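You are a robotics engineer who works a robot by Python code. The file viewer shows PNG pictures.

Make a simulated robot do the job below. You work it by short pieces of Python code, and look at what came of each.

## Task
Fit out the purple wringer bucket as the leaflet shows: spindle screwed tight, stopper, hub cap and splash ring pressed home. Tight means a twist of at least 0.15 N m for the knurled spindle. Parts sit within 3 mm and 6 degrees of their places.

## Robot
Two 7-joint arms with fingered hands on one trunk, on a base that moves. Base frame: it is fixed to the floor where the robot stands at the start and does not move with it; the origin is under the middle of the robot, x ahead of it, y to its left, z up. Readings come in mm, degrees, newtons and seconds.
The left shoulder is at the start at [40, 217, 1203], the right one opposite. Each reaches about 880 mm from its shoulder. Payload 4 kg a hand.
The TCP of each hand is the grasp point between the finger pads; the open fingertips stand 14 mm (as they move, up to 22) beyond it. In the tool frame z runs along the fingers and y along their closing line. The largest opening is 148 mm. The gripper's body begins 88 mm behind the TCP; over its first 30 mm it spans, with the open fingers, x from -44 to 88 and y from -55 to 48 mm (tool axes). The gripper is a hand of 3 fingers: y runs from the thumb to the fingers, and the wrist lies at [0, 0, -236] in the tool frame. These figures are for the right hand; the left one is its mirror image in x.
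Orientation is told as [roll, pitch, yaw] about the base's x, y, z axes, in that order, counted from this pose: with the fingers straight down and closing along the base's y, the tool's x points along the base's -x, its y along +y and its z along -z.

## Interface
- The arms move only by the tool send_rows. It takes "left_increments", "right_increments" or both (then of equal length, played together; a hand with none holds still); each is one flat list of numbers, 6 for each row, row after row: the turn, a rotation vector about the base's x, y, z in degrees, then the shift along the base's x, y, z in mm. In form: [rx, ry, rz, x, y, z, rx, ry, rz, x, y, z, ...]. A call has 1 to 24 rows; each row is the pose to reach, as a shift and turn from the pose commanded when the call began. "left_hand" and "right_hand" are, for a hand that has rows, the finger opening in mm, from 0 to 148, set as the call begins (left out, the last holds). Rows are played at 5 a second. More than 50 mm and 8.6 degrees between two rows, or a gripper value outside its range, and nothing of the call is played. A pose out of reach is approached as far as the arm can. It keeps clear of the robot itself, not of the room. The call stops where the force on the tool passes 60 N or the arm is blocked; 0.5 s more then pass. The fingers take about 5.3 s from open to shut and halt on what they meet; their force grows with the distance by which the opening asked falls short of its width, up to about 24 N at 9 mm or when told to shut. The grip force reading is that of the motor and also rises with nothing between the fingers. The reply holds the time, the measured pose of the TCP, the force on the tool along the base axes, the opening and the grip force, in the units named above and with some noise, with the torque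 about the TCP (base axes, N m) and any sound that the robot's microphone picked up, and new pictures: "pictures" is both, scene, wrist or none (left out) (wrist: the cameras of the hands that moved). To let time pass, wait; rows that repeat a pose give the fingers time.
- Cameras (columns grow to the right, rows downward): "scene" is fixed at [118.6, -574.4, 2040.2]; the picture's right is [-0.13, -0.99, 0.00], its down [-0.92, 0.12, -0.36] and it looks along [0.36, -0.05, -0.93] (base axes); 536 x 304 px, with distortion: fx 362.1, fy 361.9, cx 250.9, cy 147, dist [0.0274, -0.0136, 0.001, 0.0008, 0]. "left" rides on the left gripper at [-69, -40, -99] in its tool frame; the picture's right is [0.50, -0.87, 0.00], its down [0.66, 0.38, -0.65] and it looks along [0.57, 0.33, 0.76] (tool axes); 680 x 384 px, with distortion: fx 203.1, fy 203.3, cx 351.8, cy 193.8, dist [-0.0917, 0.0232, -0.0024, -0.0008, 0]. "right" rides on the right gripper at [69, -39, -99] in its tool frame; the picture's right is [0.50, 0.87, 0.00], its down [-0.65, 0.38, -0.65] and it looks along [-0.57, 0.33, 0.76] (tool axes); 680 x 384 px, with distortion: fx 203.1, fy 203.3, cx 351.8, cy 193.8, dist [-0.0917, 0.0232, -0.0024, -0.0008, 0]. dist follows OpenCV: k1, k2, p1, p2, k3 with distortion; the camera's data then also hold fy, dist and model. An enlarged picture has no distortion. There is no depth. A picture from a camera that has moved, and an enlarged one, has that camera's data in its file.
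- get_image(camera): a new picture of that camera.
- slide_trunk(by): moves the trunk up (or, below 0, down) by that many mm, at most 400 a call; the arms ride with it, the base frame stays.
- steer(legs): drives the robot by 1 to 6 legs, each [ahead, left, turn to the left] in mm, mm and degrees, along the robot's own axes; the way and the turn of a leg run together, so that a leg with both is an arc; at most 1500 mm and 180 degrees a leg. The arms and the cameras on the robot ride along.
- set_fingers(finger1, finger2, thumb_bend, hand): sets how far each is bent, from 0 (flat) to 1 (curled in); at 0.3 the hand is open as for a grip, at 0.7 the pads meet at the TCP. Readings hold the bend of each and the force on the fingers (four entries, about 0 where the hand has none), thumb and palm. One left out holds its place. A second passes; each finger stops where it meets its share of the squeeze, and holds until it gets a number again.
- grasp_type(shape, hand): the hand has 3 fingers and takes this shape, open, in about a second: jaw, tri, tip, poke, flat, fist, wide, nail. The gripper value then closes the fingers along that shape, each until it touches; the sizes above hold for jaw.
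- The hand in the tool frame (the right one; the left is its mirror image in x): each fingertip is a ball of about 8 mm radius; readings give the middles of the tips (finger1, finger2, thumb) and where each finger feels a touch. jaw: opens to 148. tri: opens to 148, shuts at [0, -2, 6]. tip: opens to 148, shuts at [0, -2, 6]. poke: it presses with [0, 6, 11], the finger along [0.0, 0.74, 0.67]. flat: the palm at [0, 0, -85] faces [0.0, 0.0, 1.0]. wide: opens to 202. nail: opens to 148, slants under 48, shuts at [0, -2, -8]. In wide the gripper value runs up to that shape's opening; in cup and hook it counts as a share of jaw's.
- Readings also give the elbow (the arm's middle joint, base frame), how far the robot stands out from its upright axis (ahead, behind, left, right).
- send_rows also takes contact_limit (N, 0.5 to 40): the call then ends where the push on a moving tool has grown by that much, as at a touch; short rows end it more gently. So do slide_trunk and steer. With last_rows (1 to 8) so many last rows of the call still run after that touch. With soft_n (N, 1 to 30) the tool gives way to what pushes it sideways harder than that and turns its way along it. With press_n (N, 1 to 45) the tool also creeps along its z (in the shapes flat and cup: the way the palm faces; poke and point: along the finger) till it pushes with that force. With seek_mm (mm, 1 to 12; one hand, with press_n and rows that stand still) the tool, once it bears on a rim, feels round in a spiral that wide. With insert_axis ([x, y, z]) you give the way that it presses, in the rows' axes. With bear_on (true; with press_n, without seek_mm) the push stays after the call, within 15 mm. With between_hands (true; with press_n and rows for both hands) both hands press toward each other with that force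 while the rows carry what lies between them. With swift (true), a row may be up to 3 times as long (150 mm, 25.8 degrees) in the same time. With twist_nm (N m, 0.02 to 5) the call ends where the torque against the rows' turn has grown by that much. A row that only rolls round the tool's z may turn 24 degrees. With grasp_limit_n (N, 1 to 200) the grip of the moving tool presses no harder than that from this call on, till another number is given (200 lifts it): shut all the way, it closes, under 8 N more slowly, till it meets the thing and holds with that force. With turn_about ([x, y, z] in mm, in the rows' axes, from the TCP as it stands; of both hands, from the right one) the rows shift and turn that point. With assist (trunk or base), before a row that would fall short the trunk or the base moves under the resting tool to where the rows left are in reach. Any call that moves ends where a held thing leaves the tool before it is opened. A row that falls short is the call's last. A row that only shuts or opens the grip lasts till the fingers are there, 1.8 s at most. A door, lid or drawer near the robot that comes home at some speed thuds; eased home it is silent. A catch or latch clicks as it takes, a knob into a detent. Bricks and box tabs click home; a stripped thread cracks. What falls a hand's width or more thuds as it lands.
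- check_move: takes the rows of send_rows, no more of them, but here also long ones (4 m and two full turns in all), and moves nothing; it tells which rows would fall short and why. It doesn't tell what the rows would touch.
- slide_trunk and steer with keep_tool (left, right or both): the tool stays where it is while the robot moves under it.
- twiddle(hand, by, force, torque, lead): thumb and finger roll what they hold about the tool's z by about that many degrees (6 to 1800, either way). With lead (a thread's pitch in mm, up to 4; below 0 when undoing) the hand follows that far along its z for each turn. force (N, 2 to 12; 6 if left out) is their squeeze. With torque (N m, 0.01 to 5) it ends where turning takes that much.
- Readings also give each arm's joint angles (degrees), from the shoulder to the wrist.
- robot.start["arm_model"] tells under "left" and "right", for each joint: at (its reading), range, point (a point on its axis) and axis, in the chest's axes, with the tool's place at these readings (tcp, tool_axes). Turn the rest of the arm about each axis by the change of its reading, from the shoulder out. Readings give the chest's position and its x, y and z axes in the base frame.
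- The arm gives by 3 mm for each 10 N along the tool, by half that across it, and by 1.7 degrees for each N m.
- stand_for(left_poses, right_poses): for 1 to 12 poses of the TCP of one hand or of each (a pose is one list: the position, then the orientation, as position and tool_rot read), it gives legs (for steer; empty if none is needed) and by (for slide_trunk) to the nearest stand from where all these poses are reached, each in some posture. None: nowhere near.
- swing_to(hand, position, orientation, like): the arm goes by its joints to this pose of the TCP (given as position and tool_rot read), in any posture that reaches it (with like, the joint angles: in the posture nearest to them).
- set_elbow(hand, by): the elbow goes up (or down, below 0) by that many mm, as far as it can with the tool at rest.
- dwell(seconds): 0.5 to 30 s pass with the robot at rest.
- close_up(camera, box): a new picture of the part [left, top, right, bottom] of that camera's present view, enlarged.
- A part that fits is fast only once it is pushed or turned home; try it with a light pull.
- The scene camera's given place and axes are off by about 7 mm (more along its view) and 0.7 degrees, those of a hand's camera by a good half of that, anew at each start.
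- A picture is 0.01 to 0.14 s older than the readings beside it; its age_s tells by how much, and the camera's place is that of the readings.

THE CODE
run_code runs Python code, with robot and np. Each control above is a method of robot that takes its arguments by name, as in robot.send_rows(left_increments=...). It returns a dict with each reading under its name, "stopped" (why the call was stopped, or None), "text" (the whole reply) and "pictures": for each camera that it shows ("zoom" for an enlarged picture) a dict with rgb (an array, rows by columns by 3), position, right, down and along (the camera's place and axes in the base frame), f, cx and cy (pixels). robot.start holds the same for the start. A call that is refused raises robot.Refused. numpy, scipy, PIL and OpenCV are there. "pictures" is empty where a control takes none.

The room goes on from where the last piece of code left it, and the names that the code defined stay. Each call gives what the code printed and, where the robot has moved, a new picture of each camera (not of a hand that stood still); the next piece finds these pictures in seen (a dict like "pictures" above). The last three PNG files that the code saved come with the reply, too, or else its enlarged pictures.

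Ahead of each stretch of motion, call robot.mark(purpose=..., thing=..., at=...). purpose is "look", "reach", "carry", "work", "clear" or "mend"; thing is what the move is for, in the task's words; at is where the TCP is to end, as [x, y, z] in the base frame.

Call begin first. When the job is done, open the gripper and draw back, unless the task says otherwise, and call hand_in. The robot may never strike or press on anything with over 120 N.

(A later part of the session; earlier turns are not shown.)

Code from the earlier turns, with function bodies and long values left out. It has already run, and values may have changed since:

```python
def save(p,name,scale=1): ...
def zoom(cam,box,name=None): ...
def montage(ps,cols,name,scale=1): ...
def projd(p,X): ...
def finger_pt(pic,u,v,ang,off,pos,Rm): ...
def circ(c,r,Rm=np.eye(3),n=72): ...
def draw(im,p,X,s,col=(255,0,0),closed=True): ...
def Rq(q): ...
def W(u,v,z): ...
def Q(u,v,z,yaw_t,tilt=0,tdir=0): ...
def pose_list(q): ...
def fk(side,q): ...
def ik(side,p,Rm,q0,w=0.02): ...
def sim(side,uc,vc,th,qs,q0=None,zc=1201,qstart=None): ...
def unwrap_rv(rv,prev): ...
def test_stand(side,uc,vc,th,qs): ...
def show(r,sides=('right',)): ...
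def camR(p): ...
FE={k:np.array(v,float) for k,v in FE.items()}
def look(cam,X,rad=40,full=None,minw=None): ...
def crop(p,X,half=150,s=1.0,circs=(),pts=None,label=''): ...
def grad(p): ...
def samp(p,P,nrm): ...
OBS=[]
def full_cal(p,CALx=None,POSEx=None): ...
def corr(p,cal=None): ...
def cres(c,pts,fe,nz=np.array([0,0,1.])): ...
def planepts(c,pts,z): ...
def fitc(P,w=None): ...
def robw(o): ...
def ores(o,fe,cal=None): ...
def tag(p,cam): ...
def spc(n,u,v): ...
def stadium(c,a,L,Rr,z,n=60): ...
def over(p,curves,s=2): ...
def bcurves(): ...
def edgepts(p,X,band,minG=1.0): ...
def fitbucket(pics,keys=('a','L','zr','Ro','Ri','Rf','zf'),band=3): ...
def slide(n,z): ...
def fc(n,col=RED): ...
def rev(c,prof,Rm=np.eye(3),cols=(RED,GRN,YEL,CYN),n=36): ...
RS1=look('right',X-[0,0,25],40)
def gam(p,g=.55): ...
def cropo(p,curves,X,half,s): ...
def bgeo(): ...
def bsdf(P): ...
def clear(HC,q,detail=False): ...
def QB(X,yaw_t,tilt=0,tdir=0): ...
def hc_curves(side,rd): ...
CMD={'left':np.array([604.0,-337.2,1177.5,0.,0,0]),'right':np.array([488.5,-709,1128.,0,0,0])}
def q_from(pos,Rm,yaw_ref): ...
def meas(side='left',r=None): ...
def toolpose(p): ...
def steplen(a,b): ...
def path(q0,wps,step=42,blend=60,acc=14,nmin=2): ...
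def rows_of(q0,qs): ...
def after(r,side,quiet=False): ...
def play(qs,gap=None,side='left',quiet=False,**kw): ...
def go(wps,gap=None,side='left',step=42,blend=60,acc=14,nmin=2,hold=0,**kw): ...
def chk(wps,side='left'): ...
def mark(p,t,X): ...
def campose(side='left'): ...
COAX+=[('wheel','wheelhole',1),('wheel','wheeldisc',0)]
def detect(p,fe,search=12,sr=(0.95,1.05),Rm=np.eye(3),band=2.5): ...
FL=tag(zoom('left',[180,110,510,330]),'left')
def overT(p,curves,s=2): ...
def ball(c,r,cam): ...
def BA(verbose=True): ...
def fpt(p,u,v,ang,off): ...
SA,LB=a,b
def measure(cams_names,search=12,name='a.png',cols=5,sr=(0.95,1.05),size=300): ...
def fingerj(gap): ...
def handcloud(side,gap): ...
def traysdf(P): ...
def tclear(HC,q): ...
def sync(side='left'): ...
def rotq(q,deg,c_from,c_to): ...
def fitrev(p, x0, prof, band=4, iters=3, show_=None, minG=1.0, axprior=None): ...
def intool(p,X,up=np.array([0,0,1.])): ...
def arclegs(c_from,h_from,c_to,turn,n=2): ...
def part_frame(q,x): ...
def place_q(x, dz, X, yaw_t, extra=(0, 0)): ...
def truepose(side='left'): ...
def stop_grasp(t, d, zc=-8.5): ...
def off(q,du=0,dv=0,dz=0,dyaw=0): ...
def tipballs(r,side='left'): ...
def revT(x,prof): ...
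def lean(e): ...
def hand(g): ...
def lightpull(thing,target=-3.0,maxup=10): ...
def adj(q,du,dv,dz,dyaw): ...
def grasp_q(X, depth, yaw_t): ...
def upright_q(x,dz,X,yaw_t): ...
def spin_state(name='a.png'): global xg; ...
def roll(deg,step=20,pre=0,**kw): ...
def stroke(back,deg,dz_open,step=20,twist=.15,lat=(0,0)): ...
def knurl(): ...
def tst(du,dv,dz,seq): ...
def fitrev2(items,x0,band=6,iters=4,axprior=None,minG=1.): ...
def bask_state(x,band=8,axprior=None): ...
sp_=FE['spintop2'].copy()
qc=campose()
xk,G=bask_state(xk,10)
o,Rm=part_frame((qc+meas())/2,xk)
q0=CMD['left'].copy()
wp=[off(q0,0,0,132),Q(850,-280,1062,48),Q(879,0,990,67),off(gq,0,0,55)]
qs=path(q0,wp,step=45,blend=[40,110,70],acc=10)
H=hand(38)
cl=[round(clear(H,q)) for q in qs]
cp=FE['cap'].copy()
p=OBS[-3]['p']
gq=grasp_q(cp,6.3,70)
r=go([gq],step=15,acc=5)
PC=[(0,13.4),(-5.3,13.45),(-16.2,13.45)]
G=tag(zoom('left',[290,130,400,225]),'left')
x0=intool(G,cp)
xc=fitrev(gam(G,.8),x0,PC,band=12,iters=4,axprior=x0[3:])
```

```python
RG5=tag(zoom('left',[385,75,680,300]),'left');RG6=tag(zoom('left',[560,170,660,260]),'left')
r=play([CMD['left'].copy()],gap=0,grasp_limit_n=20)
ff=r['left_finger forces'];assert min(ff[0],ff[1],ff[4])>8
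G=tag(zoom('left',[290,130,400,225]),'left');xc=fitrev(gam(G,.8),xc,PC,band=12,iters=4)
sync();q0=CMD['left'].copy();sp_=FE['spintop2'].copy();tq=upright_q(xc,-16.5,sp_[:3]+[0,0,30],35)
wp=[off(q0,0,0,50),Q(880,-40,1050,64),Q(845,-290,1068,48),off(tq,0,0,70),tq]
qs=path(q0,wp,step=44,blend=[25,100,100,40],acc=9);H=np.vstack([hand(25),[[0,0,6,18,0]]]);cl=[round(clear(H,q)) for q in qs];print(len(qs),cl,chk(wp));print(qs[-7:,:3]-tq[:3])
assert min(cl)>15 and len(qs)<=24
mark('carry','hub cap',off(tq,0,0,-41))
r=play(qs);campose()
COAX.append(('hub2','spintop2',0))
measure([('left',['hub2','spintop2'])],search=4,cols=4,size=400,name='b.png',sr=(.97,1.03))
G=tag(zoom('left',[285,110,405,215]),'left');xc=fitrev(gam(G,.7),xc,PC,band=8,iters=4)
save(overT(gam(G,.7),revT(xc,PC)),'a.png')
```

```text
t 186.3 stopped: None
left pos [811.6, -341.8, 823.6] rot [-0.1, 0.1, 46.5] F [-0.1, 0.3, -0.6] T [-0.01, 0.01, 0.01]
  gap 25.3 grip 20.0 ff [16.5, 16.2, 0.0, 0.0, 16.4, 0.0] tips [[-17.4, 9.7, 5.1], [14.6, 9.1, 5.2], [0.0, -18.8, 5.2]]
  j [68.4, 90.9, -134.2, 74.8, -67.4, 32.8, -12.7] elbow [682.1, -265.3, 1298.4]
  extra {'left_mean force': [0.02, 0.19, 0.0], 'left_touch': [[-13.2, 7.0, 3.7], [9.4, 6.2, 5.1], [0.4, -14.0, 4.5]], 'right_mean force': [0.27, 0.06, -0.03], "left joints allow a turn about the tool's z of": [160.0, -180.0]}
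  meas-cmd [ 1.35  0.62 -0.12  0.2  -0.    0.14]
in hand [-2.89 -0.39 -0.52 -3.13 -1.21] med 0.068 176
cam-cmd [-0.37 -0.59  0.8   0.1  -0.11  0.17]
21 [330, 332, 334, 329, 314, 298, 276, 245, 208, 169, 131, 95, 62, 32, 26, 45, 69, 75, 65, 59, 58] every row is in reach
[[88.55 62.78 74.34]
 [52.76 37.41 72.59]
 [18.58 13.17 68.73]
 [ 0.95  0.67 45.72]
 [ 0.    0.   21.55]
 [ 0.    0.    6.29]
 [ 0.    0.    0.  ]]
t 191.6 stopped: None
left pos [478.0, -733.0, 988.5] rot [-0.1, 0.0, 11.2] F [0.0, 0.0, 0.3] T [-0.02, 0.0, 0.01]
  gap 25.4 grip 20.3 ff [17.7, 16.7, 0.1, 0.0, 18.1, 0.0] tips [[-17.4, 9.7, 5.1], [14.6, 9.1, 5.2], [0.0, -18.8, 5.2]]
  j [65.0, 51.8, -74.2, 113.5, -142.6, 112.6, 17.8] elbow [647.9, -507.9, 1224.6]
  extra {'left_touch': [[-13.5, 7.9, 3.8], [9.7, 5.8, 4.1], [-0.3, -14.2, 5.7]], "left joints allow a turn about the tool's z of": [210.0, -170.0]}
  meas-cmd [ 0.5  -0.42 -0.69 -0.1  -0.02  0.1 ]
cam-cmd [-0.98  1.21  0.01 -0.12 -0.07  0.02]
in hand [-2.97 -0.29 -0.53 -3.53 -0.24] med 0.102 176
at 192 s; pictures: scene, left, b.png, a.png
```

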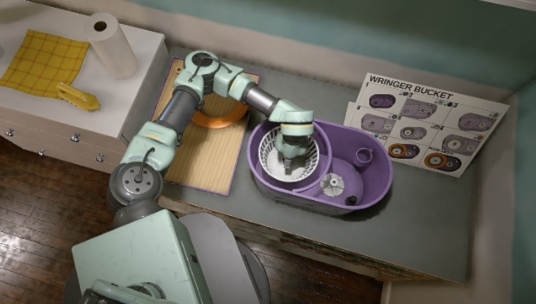

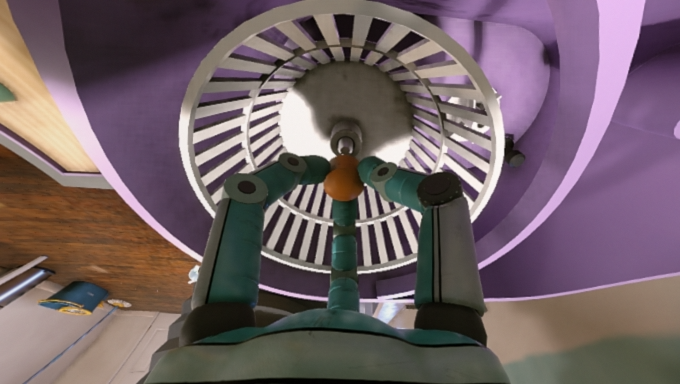

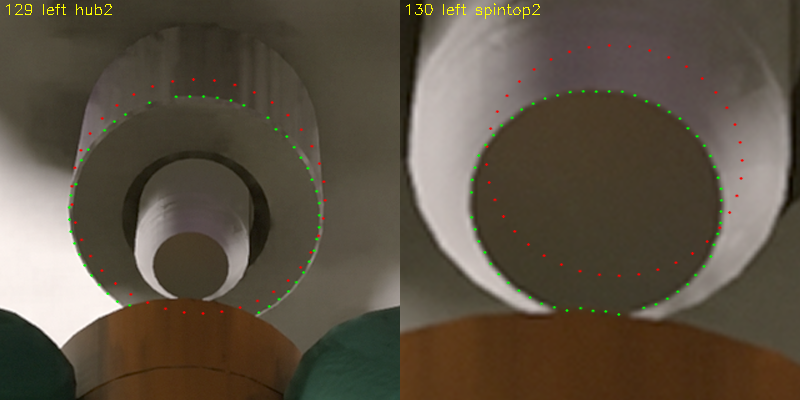

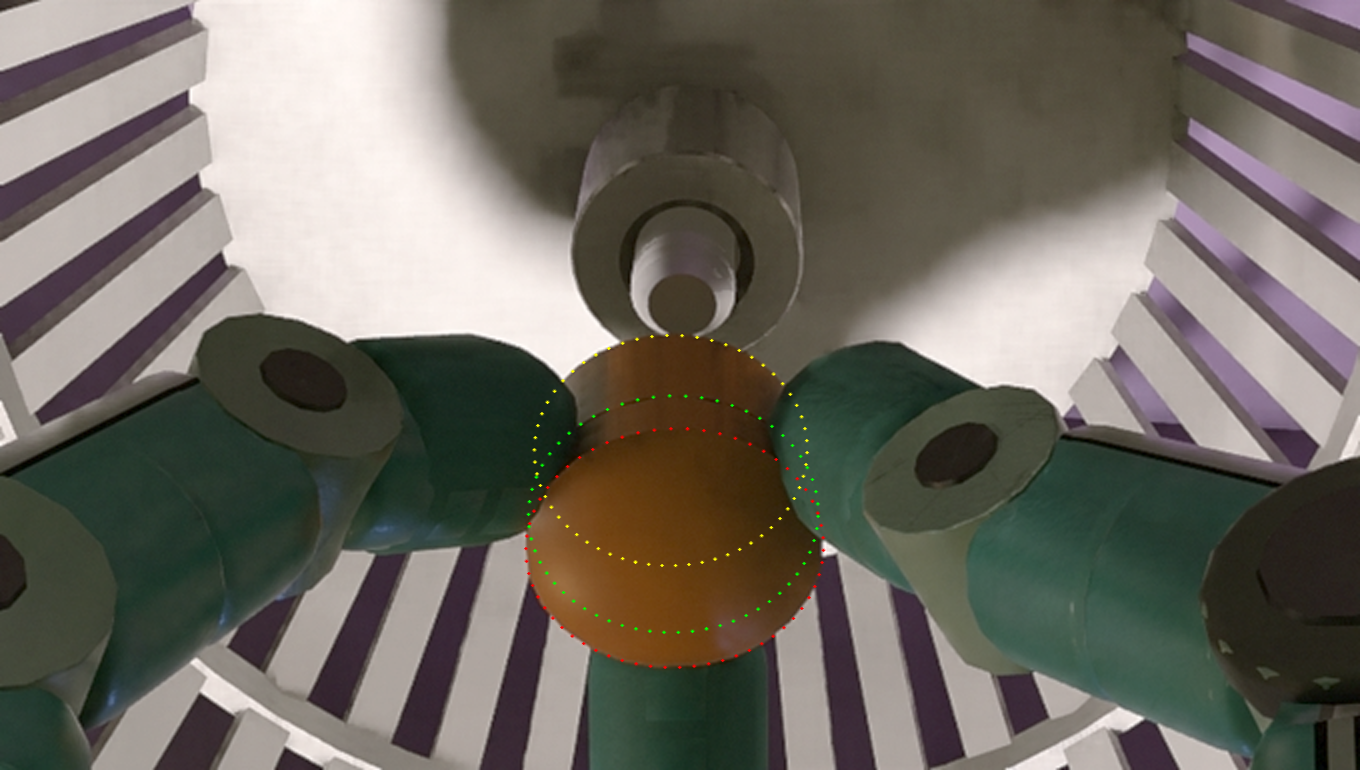

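```python
OBS[129]['ok']=False
BA(['spintop2']);sp_=FE['spintop2'].copy()
def avgzoom(cam,box,n=3):
    Z=tag(zoom(cam,box),cam);Z['rgb']=np.mean([Z['rgb'].astype(float)]+[zoom(cam,box)['rgb'].astype(float) for i in range(n-1)],0).astype(np.uint8);return Z
G=avgzoom('left',[314,148,374,208]);xc=fitrev(gam(G,.6),xc,PC,band=8,iters=4,minG=.6)
save(overT(gam(G,.6),revT(xc,PC)),'a.png')
```

```text
spintop2 [ 480.45 -731.33  943.53    3.98] sd [0.32 0.32 0.62] uv [ 733.89 -476.54]
left [ 4.33 -0.77 -7.2  -0.05 -0.23  0.16] [0.1  0.1  0.1  0.06 0.05 0.06]
pose rms [0.48 0.59 0.43 0.02 0.02 0.03] now [ 0.44 -0.88 -0.19  0.03  0.01  0.  ] bad []
in hand [-3.09 -0.41 -0.77 -3.65 -0.36] med 0.058 175
at 192 s; pictures: a.png
```

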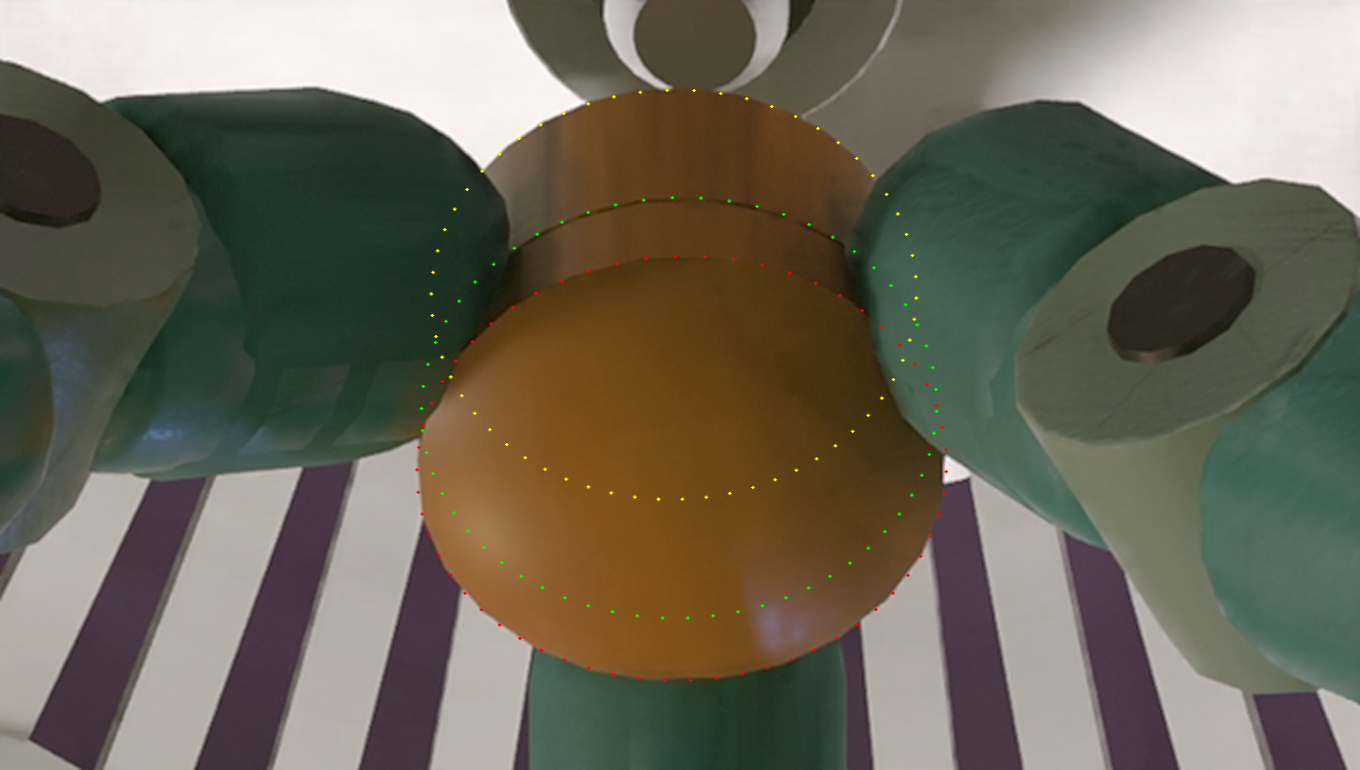

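```python
import inspect
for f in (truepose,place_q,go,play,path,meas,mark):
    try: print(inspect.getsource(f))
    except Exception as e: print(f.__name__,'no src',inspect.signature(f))
print('CMD',np.round(CMD['left'],2)); print('meas',np.round(meas(),2)); print('true',np.round(truepose(),2))
print(sp_,xc)
for h in (10,0,-13): print(h,np.round(place_q(xc,-16.5,sp_[:3]+np.array([0,0,h]),35),2))
print(part_frame(truepose(),xc))
```

```text
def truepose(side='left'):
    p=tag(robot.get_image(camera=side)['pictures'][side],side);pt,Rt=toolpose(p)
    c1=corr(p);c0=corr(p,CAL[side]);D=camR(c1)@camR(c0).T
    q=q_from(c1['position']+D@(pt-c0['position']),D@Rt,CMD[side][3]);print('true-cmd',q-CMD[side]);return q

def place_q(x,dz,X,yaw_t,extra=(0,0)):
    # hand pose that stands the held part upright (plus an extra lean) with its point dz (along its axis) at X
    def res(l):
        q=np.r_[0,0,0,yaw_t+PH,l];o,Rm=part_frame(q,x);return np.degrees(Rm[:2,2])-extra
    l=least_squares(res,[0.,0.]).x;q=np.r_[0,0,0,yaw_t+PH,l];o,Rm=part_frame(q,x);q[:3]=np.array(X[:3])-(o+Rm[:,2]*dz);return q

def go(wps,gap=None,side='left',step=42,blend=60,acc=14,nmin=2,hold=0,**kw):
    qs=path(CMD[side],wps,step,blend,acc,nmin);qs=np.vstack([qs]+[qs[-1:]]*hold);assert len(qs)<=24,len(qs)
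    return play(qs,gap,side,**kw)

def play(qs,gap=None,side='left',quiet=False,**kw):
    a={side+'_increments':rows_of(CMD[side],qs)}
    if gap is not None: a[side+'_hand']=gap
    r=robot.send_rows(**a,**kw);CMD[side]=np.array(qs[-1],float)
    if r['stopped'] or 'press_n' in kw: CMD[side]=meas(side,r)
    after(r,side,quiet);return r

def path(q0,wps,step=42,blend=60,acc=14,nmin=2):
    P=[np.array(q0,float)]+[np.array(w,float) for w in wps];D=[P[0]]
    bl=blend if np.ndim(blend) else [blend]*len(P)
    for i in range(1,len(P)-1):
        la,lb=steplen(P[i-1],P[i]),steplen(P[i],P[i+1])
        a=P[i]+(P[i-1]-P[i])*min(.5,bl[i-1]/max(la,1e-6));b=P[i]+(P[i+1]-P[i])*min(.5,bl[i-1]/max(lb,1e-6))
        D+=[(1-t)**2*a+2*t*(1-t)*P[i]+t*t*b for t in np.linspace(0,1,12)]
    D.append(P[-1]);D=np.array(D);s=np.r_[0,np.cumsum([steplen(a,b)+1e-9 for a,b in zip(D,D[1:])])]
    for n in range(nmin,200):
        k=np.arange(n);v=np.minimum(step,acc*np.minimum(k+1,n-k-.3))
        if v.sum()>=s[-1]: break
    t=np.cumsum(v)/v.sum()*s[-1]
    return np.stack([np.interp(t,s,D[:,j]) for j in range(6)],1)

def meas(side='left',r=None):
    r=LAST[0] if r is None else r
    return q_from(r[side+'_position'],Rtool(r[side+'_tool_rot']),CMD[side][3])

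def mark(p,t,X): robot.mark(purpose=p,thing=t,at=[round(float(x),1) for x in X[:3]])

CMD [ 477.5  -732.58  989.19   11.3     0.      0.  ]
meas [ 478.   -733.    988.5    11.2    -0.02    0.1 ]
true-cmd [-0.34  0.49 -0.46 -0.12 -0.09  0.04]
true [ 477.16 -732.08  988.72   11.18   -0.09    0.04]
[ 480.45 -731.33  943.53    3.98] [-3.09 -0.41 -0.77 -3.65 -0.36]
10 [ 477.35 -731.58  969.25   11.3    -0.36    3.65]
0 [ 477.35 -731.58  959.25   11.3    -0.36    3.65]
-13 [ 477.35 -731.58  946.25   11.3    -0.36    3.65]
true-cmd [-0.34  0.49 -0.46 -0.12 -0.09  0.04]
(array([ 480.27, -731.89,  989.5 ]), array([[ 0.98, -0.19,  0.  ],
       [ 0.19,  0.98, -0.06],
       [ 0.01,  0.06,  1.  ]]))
at 192 s; pictures: none, as the robot has not moved
```

```python
CMD['left']=truepose()
wps=[place_q(xc,-16.5,sp_[:3]+np.array([0,0,h]),35) for h in (10,-13)]
mark('carry','hub cap',place_q(xc,-16.5,sp_[:3]+np.array([0,0,-11]),35))
r=go(wps,step=4,acc=3,blend=4,contact_limit=4)
print(r['text'])
q=truepose();o,Rm=part_frame(q,xc);print('cap bottom',o+Rm[:,2]*-16.5,Rm[:,2])
```

```text
true-cmd [-0.34  0.49 -0.46 -0.12 -0.09  0.04]
t 194.6 stopped: stopped in row 12 (left hand): the force on the tool changed by as much as was asked; the commanded pose now lies on the row's line, as far along as the tool got
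left pos [479.0, -731.8, 950.5] rot [-3.2, 0.4, 11.3] F [0.7, 0.7, 1.8] T [0.01, -0.01, 0.01]
  gap 25.3 grip 20.5 ff [17.9, 16.9, 0.0, 0.0, 18.9, 0.0] tips [[-15.2, 9.4, 5.8], [14.4, 8.3, 5.1], [0.0, -18.8, 5.2]]
  j [59.0, 52.3, -73.7, 113.8, -146.3, 105.5, 21.1] elbow [644.8, -494.1, 1199.4]
  extra {'left_touch': [[-11.8, 6.0, 4.0], [9.5, 5.9, 4.0], [-0.5, -13.5, 5.4]], "left joints allow a turn about the tool's z of": [220.0, -160.0], 'stopped in row 12 (left hand)': "the force on the tool changed by as much as was asked; the commanded pose now lies on the row's line, as far along as the tool got"}
  meas-cmd [0. 0. 0. 0. 0. 0.]
clock: 194.6
left_position: [479.0, -731.8, 950.5]
left_tool_rot: [-3.2, 0.4, 11.3]
left_contact_force: [0.7, 0.7, 1.8]
left_torque: [0.01, -0.01, 0.01]
left_finger_gap: 25.3
left_gripper_force: 20.5
left_shape: jaw
left_bend: [0.65, 0.66, 0.63]
left_finger forces: [17.9, 16.9, 0.0, 0.0, 18.9, 0.0]
left_fingertips: [[-15.2, 9.4, 5.8], [14.4, 8.3, 5.1], [0.0, -18.8, 5.2]]
left_touch: [[-11.8, 6.0, 4.0], [9.5, 5.9, 4.0], [-0.5, -13.5, 5.4]]
left_joint angles: [59.0, 52.3, -73.7, 113.8, -146.3, 105.5, 21.1]
left_elbow: [644.8, -494.1, 1199.4]
right_position: [-238.7, -821.1, 1244.5]
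right_tool_rot: [0.0, 0.1, -74.2]
right_contact_force: [-0.2, 0.0, -0.2]
right_torque: [0.01, -0.01, -0.03]
right_finger_gap: 148.0
right_gripper_force: 0.0
right_shape: jaw
right_bend: [0.3, 0.3, 0.3]
right_finger forces: [0.0, 0.0, 0.1, 0.1, 0.1, 0.0]
right_fingertips: [[70.3, 41.1, 6.5], [-71.5, 40.5, 6.1], [-0.4, -82.1, 6.2]]
right_joint angles: [2.4, 113.6, 8.1, 115.1, -98.8, 108.1, 81.5]
right_elbow: [-403.1, -591.5, 1472.5]
left joints allow a turn about the tool's z of: [220.0, -160.0]
trunk travel left (down, up): [-492.0, 14.0]
robot x, y, heading: [104.8, -378.4, -74.1]
stands out: [501.0, 276.0, 560.0, 628.0]
chest position: [107.6, -384.7, 1321.0]
chest axes: [[0.2726, -0.9621, -0.0031], [0.9621, 0.2726, 0.0006], [0.0003, -0.0032, 1.0]]
stopped in row 12 (left hand): the force on the tool changed by as much as was asked; the commanded pose now lies on the row's line, as far along as the tool got
true-cmd [-1.55  1.07  0.5  -0.14 -0.02 -0.06]
cap bottom [ 480.52 -730.34  935.27] [ 0.   -0.01  1.  ]
at 195 s; pictures: scene, left
```

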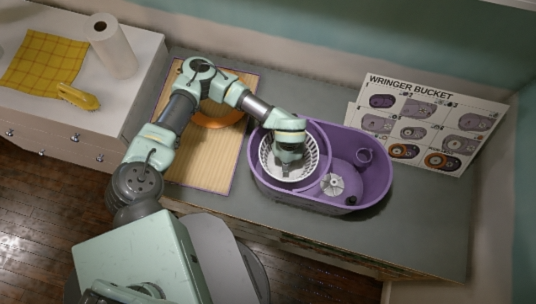

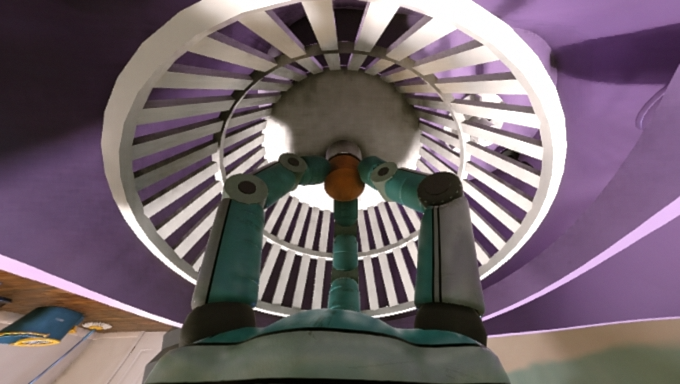

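```python
q=CMD['left'].copy()
mark('work','hub cap',q-np.array([0,0,3,0,0,0]))
r=play([q]*7,press_n=20,insert_axis=[0,0,-1])
print(r.get('heard'))
q=truepose();o,Rm=part_frame(q,xc);print('cap bottom',o+Rm[:,2]*-16.5,Rm[:,2])
p=look('left',o+Rm[:,2]*-12,35);save(gam(p['rgb']),'cap1.png') if False else None
```

```text
t 196.2 stopped: None
left pos [478.8, -732.5, 947.5] rot [-3.7, 0.3, 11.4] F [1.1, 2.8, 18.0] T [0.01, -0.01, 0.05]
  gap 26.2 grip 20.3 ff [21.9, 19.7, 0.0, 0.0, 20.4, 0.0] tips [[-14.9, 9.9, 5.1], [14.2, 8.5, 4.5], [-0.4, -18.0, 5.0]]
  j [58.3, 52.2, -73.7, 113.4, -146.8, 104.6, 21.4] elbow [644.3, -492.4, 1198.1]
  extra {'left_mean force': [1.45, 1.13, 13.34], 'left_touch': [[-13.5, 6.1, 4.9], [9.8, 6.6, 4.1], [-0.7, -13.9, 3.7]], 'right_mean force': [0.05, -0.11, 0.07], "left joints allow a turn about the tool's z of": [230.0, -160.0], 'heard': 'snap'}
  meas-cmd [0. 0. 0. 0. 0. 0.]
snap
true-cmd [-0.54 -0.    1.22  0.02 -0.07 -0.  ]
cap bottom [ 481.4  -732.25  933.  ] [-0.  0.  1.]
at 196 s; pictures: scene, left, 617_zoom.png
```

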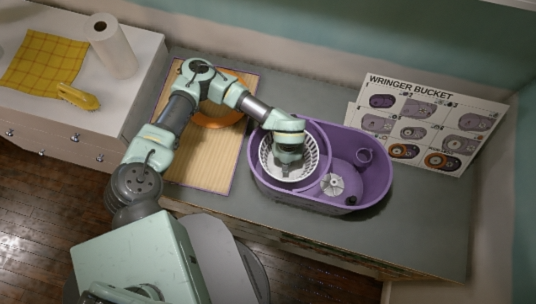

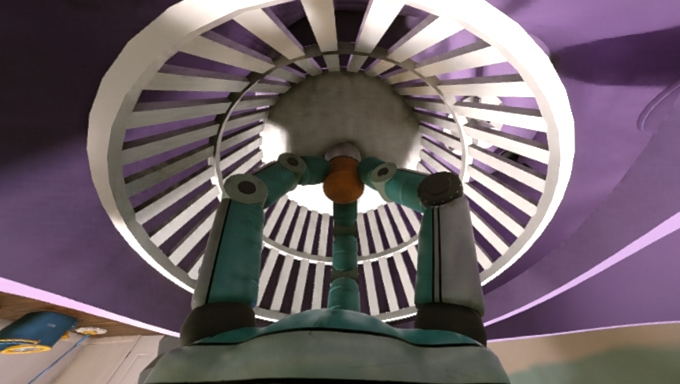

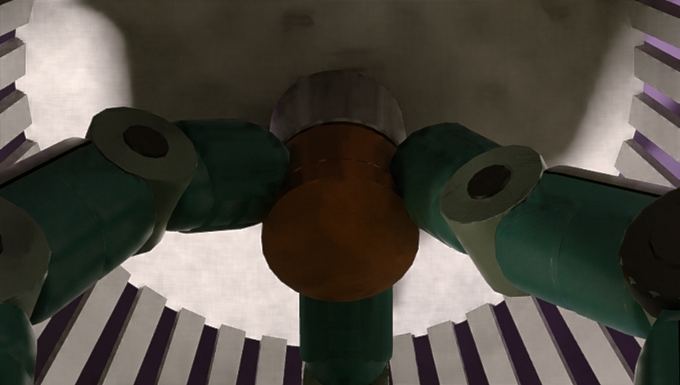

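```python
q=CMD['left'].copy();z0=meas()[2]
mark('work','hub cap',q+np.array([0,0,1,0,0,0]))
r=play([q+np.array([0,0,d,0,0,0]) for d in (4,8,11,13,14,14,14)])
print('dz',meas()[2]-z0)
```

```text
t 197.7 stopped: None
left pos [479.0, -732.2, 950.6] rot [-3.4, 0.3, 11.2] F [1.2, -3.4, -6.0] T [-0.08, -0.01, 0.01]
  gap 25.0 grip 20.0 ff [16.9, 16.4, 0.0, 0.0, 19.0, 0.0] tips [[-14.9, 9.9, 5.1], [14.5, 8.3, 4.8], [0.0, -19.7, 4.8]]
  j [58.7, 52.6, -73.7, 114.3, -146.5, 105.2, 21.5] elbow [646.0, -491.7, 1203.8]
  extra {'left_mean force': [0.28, -2.5, -5.89], 'left_touch': [[-12.4, 6.7, 5.1], [10.3, 6.0, 4.4], [-0.7, -14.5, 5.5]], 'right_mean force': [-0.57, 0.19, 0.05], "left joints allow a turn about the tool's z of": [220.0, -170.0]}
  meas-cmd [  0.2    0.3  -10.9   -0.2    0.07  -0.29]
dz 3.1000000000000227
at 198 s; pictures: scene
```

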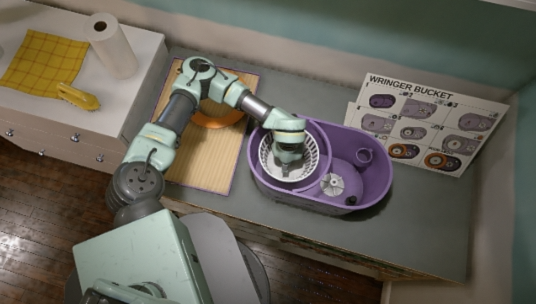

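```python
q=truepose();o,Rm=part_frame(q,xc);print('cap bottom',o+Rm[:,2]*-16.5,Rm[:,2])
p=look('left',o+Rm[:,2]*-12,35)
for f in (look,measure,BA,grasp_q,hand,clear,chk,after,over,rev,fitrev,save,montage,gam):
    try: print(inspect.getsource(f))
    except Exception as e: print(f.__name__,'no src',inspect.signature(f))
print({k:np.round(v,1).tolist() for k,v in FE.items()})
```

```text
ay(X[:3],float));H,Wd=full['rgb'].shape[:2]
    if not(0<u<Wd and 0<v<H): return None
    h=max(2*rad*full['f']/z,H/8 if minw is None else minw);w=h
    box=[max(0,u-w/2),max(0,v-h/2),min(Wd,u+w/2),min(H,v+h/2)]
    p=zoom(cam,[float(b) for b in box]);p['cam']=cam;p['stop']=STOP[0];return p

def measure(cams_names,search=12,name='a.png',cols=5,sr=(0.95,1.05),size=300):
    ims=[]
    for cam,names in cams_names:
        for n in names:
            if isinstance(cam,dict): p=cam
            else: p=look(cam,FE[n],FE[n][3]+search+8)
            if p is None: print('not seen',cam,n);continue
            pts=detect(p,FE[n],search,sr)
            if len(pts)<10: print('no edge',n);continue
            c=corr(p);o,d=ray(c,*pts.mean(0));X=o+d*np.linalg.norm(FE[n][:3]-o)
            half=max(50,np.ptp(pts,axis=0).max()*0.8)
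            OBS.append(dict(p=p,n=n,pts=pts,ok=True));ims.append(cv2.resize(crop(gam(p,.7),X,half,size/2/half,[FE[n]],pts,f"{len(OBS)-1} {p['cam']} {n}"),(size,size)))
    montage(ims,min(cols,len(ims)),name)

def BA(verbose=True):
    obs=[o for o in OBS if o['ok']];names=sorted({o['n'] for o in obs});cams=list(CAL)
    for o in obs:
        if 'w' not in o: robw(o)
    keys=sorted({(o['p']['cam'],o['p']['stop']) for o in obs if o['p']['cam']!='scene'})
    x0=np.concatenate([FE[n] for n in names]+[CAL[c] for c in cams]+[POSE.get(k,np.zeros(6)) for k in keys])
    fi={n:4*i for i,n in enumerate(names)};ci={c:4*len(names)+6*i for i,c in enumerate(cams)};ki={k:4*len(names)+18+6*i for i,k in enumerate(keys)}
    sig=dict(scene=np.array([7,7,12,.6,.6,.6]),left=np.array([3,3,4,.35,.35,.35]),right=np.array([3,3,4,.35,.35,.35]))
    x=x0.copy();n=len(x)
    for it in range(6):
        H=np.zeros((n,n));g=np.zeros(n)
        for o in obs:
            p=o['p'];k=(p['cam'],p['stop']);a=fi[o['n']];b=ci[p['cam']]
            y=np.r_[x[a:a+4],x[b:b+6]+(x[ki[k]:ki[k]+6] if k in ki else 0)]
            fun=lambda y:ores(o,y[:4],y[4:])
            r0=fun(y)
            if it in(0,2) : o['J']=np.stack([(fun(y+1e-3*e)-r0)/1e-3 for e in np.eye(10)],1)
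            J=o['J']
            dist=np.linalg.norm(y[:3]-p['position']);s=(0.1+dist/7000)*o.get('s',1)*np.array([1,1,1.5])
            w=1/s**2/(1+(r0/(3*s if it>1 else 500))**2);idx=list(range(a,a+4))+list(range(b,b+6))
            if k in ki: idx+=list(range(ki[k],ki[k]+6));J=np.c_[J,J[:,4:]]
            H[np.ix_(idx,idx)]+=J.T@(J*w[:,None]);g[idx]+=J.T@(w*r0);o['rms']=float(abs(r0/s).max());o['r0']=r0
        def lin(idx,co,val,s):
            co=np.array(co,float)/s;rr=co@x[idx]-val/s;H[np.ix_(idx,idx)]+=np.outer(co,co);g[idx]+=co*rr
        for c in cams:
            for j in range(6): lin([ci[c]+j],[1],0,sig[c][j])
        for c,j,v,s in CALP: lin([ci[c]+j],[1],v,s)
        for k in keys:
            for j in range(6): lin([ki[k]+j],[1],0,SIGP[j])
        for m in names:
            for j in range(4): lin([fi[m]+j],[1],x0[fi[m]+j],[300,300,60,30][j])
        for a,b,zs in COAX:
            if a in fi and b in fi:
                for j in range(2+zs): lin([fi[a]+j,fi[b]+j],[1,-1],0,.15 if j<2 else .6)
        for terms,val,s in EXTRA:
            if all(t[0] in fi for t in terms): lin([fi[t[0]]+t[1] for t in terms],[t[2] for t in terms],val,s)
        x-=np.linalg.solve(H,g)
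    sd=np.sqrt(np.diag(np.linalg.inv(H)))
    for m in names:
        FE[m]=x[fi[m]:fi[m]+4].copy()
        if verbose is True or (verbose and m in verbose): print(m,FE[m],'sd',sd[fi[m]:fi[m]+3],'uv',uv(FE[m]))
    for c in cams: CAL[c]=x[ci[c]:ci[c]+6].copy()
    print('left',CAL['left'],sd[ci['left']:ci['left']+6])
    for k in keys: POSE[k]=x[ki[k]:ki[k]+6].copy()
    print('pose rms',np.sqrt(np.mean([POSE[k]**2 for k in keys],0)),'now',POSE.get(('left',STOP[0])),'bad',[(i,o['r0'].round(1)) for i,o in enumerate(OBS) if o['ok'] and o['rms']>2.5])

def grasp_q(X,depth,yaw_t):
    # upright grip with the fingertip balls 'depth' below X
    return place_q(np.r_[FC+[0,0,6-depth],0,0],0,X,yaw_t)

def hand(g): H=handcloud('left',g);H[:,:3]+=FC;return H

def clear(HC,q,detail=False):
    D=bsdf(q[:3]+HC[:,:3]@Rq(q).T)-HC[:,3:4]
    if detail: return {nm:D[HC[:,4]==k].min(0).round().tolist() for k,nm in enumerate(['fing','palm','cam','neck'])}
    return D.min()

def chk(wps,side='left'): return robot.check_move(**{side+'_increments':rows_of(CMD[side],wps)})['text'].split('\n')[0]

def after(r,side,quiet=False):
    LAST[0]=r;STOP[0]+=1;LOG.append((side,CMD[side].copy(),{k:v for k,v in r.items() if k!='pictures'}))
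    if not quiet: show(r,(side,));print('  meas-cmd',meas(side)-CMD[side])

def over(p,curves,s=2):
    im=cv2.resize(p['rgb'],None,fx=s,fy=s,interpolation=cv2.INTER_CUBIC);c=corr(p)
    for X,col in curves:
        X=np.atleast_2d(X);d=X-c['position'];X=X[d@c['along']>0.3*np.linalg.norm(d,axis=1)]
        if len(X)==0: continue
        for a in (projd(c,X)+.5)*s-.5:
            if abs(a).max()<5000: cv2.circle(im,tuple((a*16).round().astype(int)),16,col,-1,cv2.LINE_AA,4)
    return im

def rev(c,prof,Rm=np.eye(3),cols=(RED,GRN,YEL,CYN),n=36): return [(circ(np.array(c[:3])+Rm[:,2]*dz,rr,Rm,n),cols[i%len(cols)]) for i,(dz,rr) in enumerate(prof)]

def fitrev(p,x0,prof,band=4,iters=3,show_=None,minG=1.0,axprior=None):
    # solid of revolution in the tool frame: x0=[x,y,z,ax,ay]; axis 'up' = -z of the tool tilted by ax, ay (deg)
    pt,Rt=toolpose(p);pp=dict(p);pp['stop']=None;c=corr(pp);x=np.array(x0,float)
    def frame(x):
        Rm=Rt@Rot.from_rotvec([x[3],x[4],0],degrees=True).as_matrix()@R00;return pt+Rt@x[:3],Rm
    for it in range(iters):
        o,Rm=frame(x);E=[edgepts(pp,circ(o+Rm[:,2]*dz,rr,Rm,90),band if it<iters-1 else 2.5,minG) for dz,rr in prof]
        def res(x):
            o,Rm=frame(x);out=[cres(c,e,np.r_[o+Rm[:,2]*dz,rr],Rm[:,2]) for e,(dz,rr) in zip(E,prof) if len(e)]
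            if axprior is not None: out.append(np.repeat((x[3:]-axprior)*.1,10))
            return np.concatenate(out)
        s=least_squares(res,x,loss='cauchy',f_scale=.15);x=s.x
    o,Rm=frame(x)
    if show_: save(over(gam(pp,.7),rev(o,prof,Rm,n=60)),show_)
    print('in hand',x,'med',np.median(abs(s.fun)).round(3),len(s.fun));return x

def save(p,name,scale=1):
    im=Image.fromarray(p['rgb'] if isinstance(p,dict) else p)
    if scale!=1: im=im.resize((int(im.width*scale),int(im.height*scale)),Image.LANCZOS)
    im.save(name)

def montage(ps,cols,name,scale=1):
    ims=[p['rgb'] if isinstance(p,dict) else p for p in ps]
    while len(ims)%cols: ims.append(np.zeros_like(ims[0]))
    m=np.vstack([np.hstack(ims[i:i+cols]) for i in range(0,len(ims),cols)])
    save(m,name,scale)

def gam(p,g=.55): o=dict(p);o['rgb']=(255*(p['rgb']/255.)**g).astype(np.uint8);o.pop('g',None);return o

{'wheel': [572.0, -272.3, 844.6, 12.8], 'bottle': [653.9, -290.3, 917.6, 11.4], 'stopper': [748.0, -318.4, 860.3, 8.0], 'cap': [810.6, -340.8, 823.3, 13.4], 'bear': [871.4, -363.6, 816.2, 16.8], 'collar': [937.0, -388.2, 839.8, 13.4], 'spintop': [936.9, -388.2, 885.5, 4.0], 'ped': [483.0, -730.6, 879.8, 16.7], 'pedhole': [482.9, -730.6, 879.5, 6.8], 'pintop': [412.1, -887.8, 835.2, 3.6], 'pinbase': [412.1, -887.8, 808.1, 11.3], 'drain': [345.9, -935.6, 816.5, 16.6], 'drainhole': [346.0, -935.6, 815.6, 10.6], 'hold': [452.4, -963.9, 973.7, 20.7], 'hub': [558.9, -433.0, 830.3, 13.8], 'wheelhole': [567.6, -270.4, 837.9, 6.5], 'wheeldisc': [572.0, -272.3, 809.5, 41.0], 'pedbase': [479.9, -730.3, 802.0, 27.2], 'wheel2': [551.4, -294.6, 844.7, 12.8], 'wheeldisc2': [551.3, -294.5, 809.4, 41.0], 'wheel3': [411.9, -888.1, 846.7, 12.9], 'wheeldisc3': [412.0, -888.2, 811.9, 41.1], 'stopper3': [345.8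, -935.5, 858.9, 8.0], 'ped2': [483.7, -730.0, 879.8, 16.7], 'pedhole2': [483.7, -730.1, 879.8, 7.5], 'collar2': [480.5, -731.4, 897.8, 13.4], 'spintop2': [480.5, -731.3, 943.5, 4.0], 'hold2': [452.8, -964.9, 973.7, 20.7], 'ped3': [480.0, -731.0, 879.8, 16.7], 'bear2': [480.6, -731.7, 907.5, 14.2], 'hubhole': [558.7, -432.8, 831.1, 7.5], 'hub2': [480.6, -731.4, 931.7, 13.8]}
at 198 s; pictures: 623_zoom.png
```

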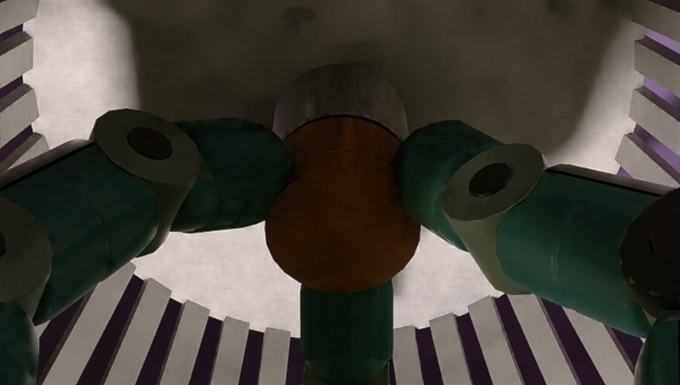

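```python
ob=[(i,o) for i,o in enumerate(OBS) if o['n']=='bottle'];print([(i,o['p']['cam'],o['p']['stop'],o['ok'],o['p']['rgb'].shape) for i,o in ob])
pics={k:v for k,v in globals().items() if isinstance(v,dict) and 'rgb' in v and 'position' in v}
def sees(p,X):
    try: c=corr(p)
    except Exception as e: return None
    d=np.array(X)-c['position']
    if d@c['along']<0.3*np.linalg.norm(d): return None
    a=projd(c,np.atleast_2d(X))[0];H,Wd=p['rgb'].shape[:2]
    if 0<a[0]<Wd and 0<a[1]<H: return a,p['f']/(d@c['along'])
B0=FE['bottle'][:3]-[0,0,50]
for k,p in pics.items():
    s=sees(p,B0)
    if s: print(k,p.get('cam'),p.get('stop'),np.round(s[0]),round(s[1],2),np.round(p['position']))
z=zoom('scene',[335,60,525,190]);save(z,'leaf.png',2)
```

```text
[(1, 'right', 0, True, (385, 680, 3)), (15, 'scene', 1, True, (306, 536, 3)), (25, 'right', 1, False, (385, 680, 3)), (30, 'left', 1, False, (385, 680, 3)), (38, 'right', 1, False, (385, 680, 3)), (41, 'left', 1, False, (385, 680, 3)), (46, 'left', 2, False, (385, 680, 3)), (69, 'left', 6, True, (385, 680, 3)), (88, 'left', 11, False, (385, 680, 3))]
R0 right 0 [415. 273.] 0.69 [ 259. -492. 1227.]
RS1 right 1 [607. 138.] 2.82 [ 420. -749. 1226.]
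HL scene 1 [331. 291.] 0.73 [ 119. -574. 2040.]
FL left 2 [493. 105.] 1.64 [ 570. -193. 1039.]
cF left 2 [486. 109.] 1.61 [ 573. -189. 1040.]
SA scene 3 [235.  83.] 1.25 [ 119. -574. 2040.]
LB left 3 [403. 194.] 2.14 [ 575. -198.  940.]
pS left 2 [637. 367.] 3.59 [ 570. -193. 1039.]
SB scene 3 [68. 66.] 1.34 [ 119. -574. 2040.]
at 198 s; pictures: leaf.png
```

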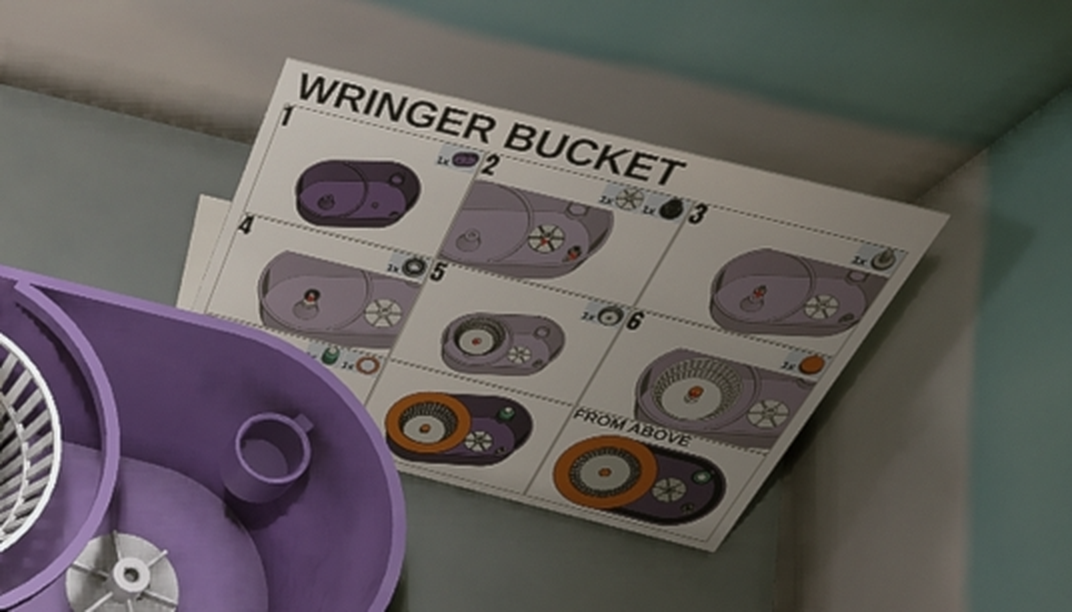

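```python
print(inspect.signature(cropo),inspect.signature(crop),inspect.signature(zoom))
PB=[(0,11.4),(-18,11.4),(-30,20),(-111,20)]
ims=[]
for p in (LB,FL,RS1):
    im=over(gam(p,.7),rev(FE['bottle'],PB),2);ims.append(im)
save(np.vstack(ims[:2]),'b1.png');save(ims[2],'b2.png')
montage([gam(OBS[i]['p'],.7) for i in (1,25,30,46,69,88)],2,'b3.png')
```

```text
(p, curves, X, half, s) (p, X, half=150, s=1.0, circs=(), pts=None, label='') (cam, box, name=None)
at 198 s; pictures: b1.png, b2.png, b3.png
```

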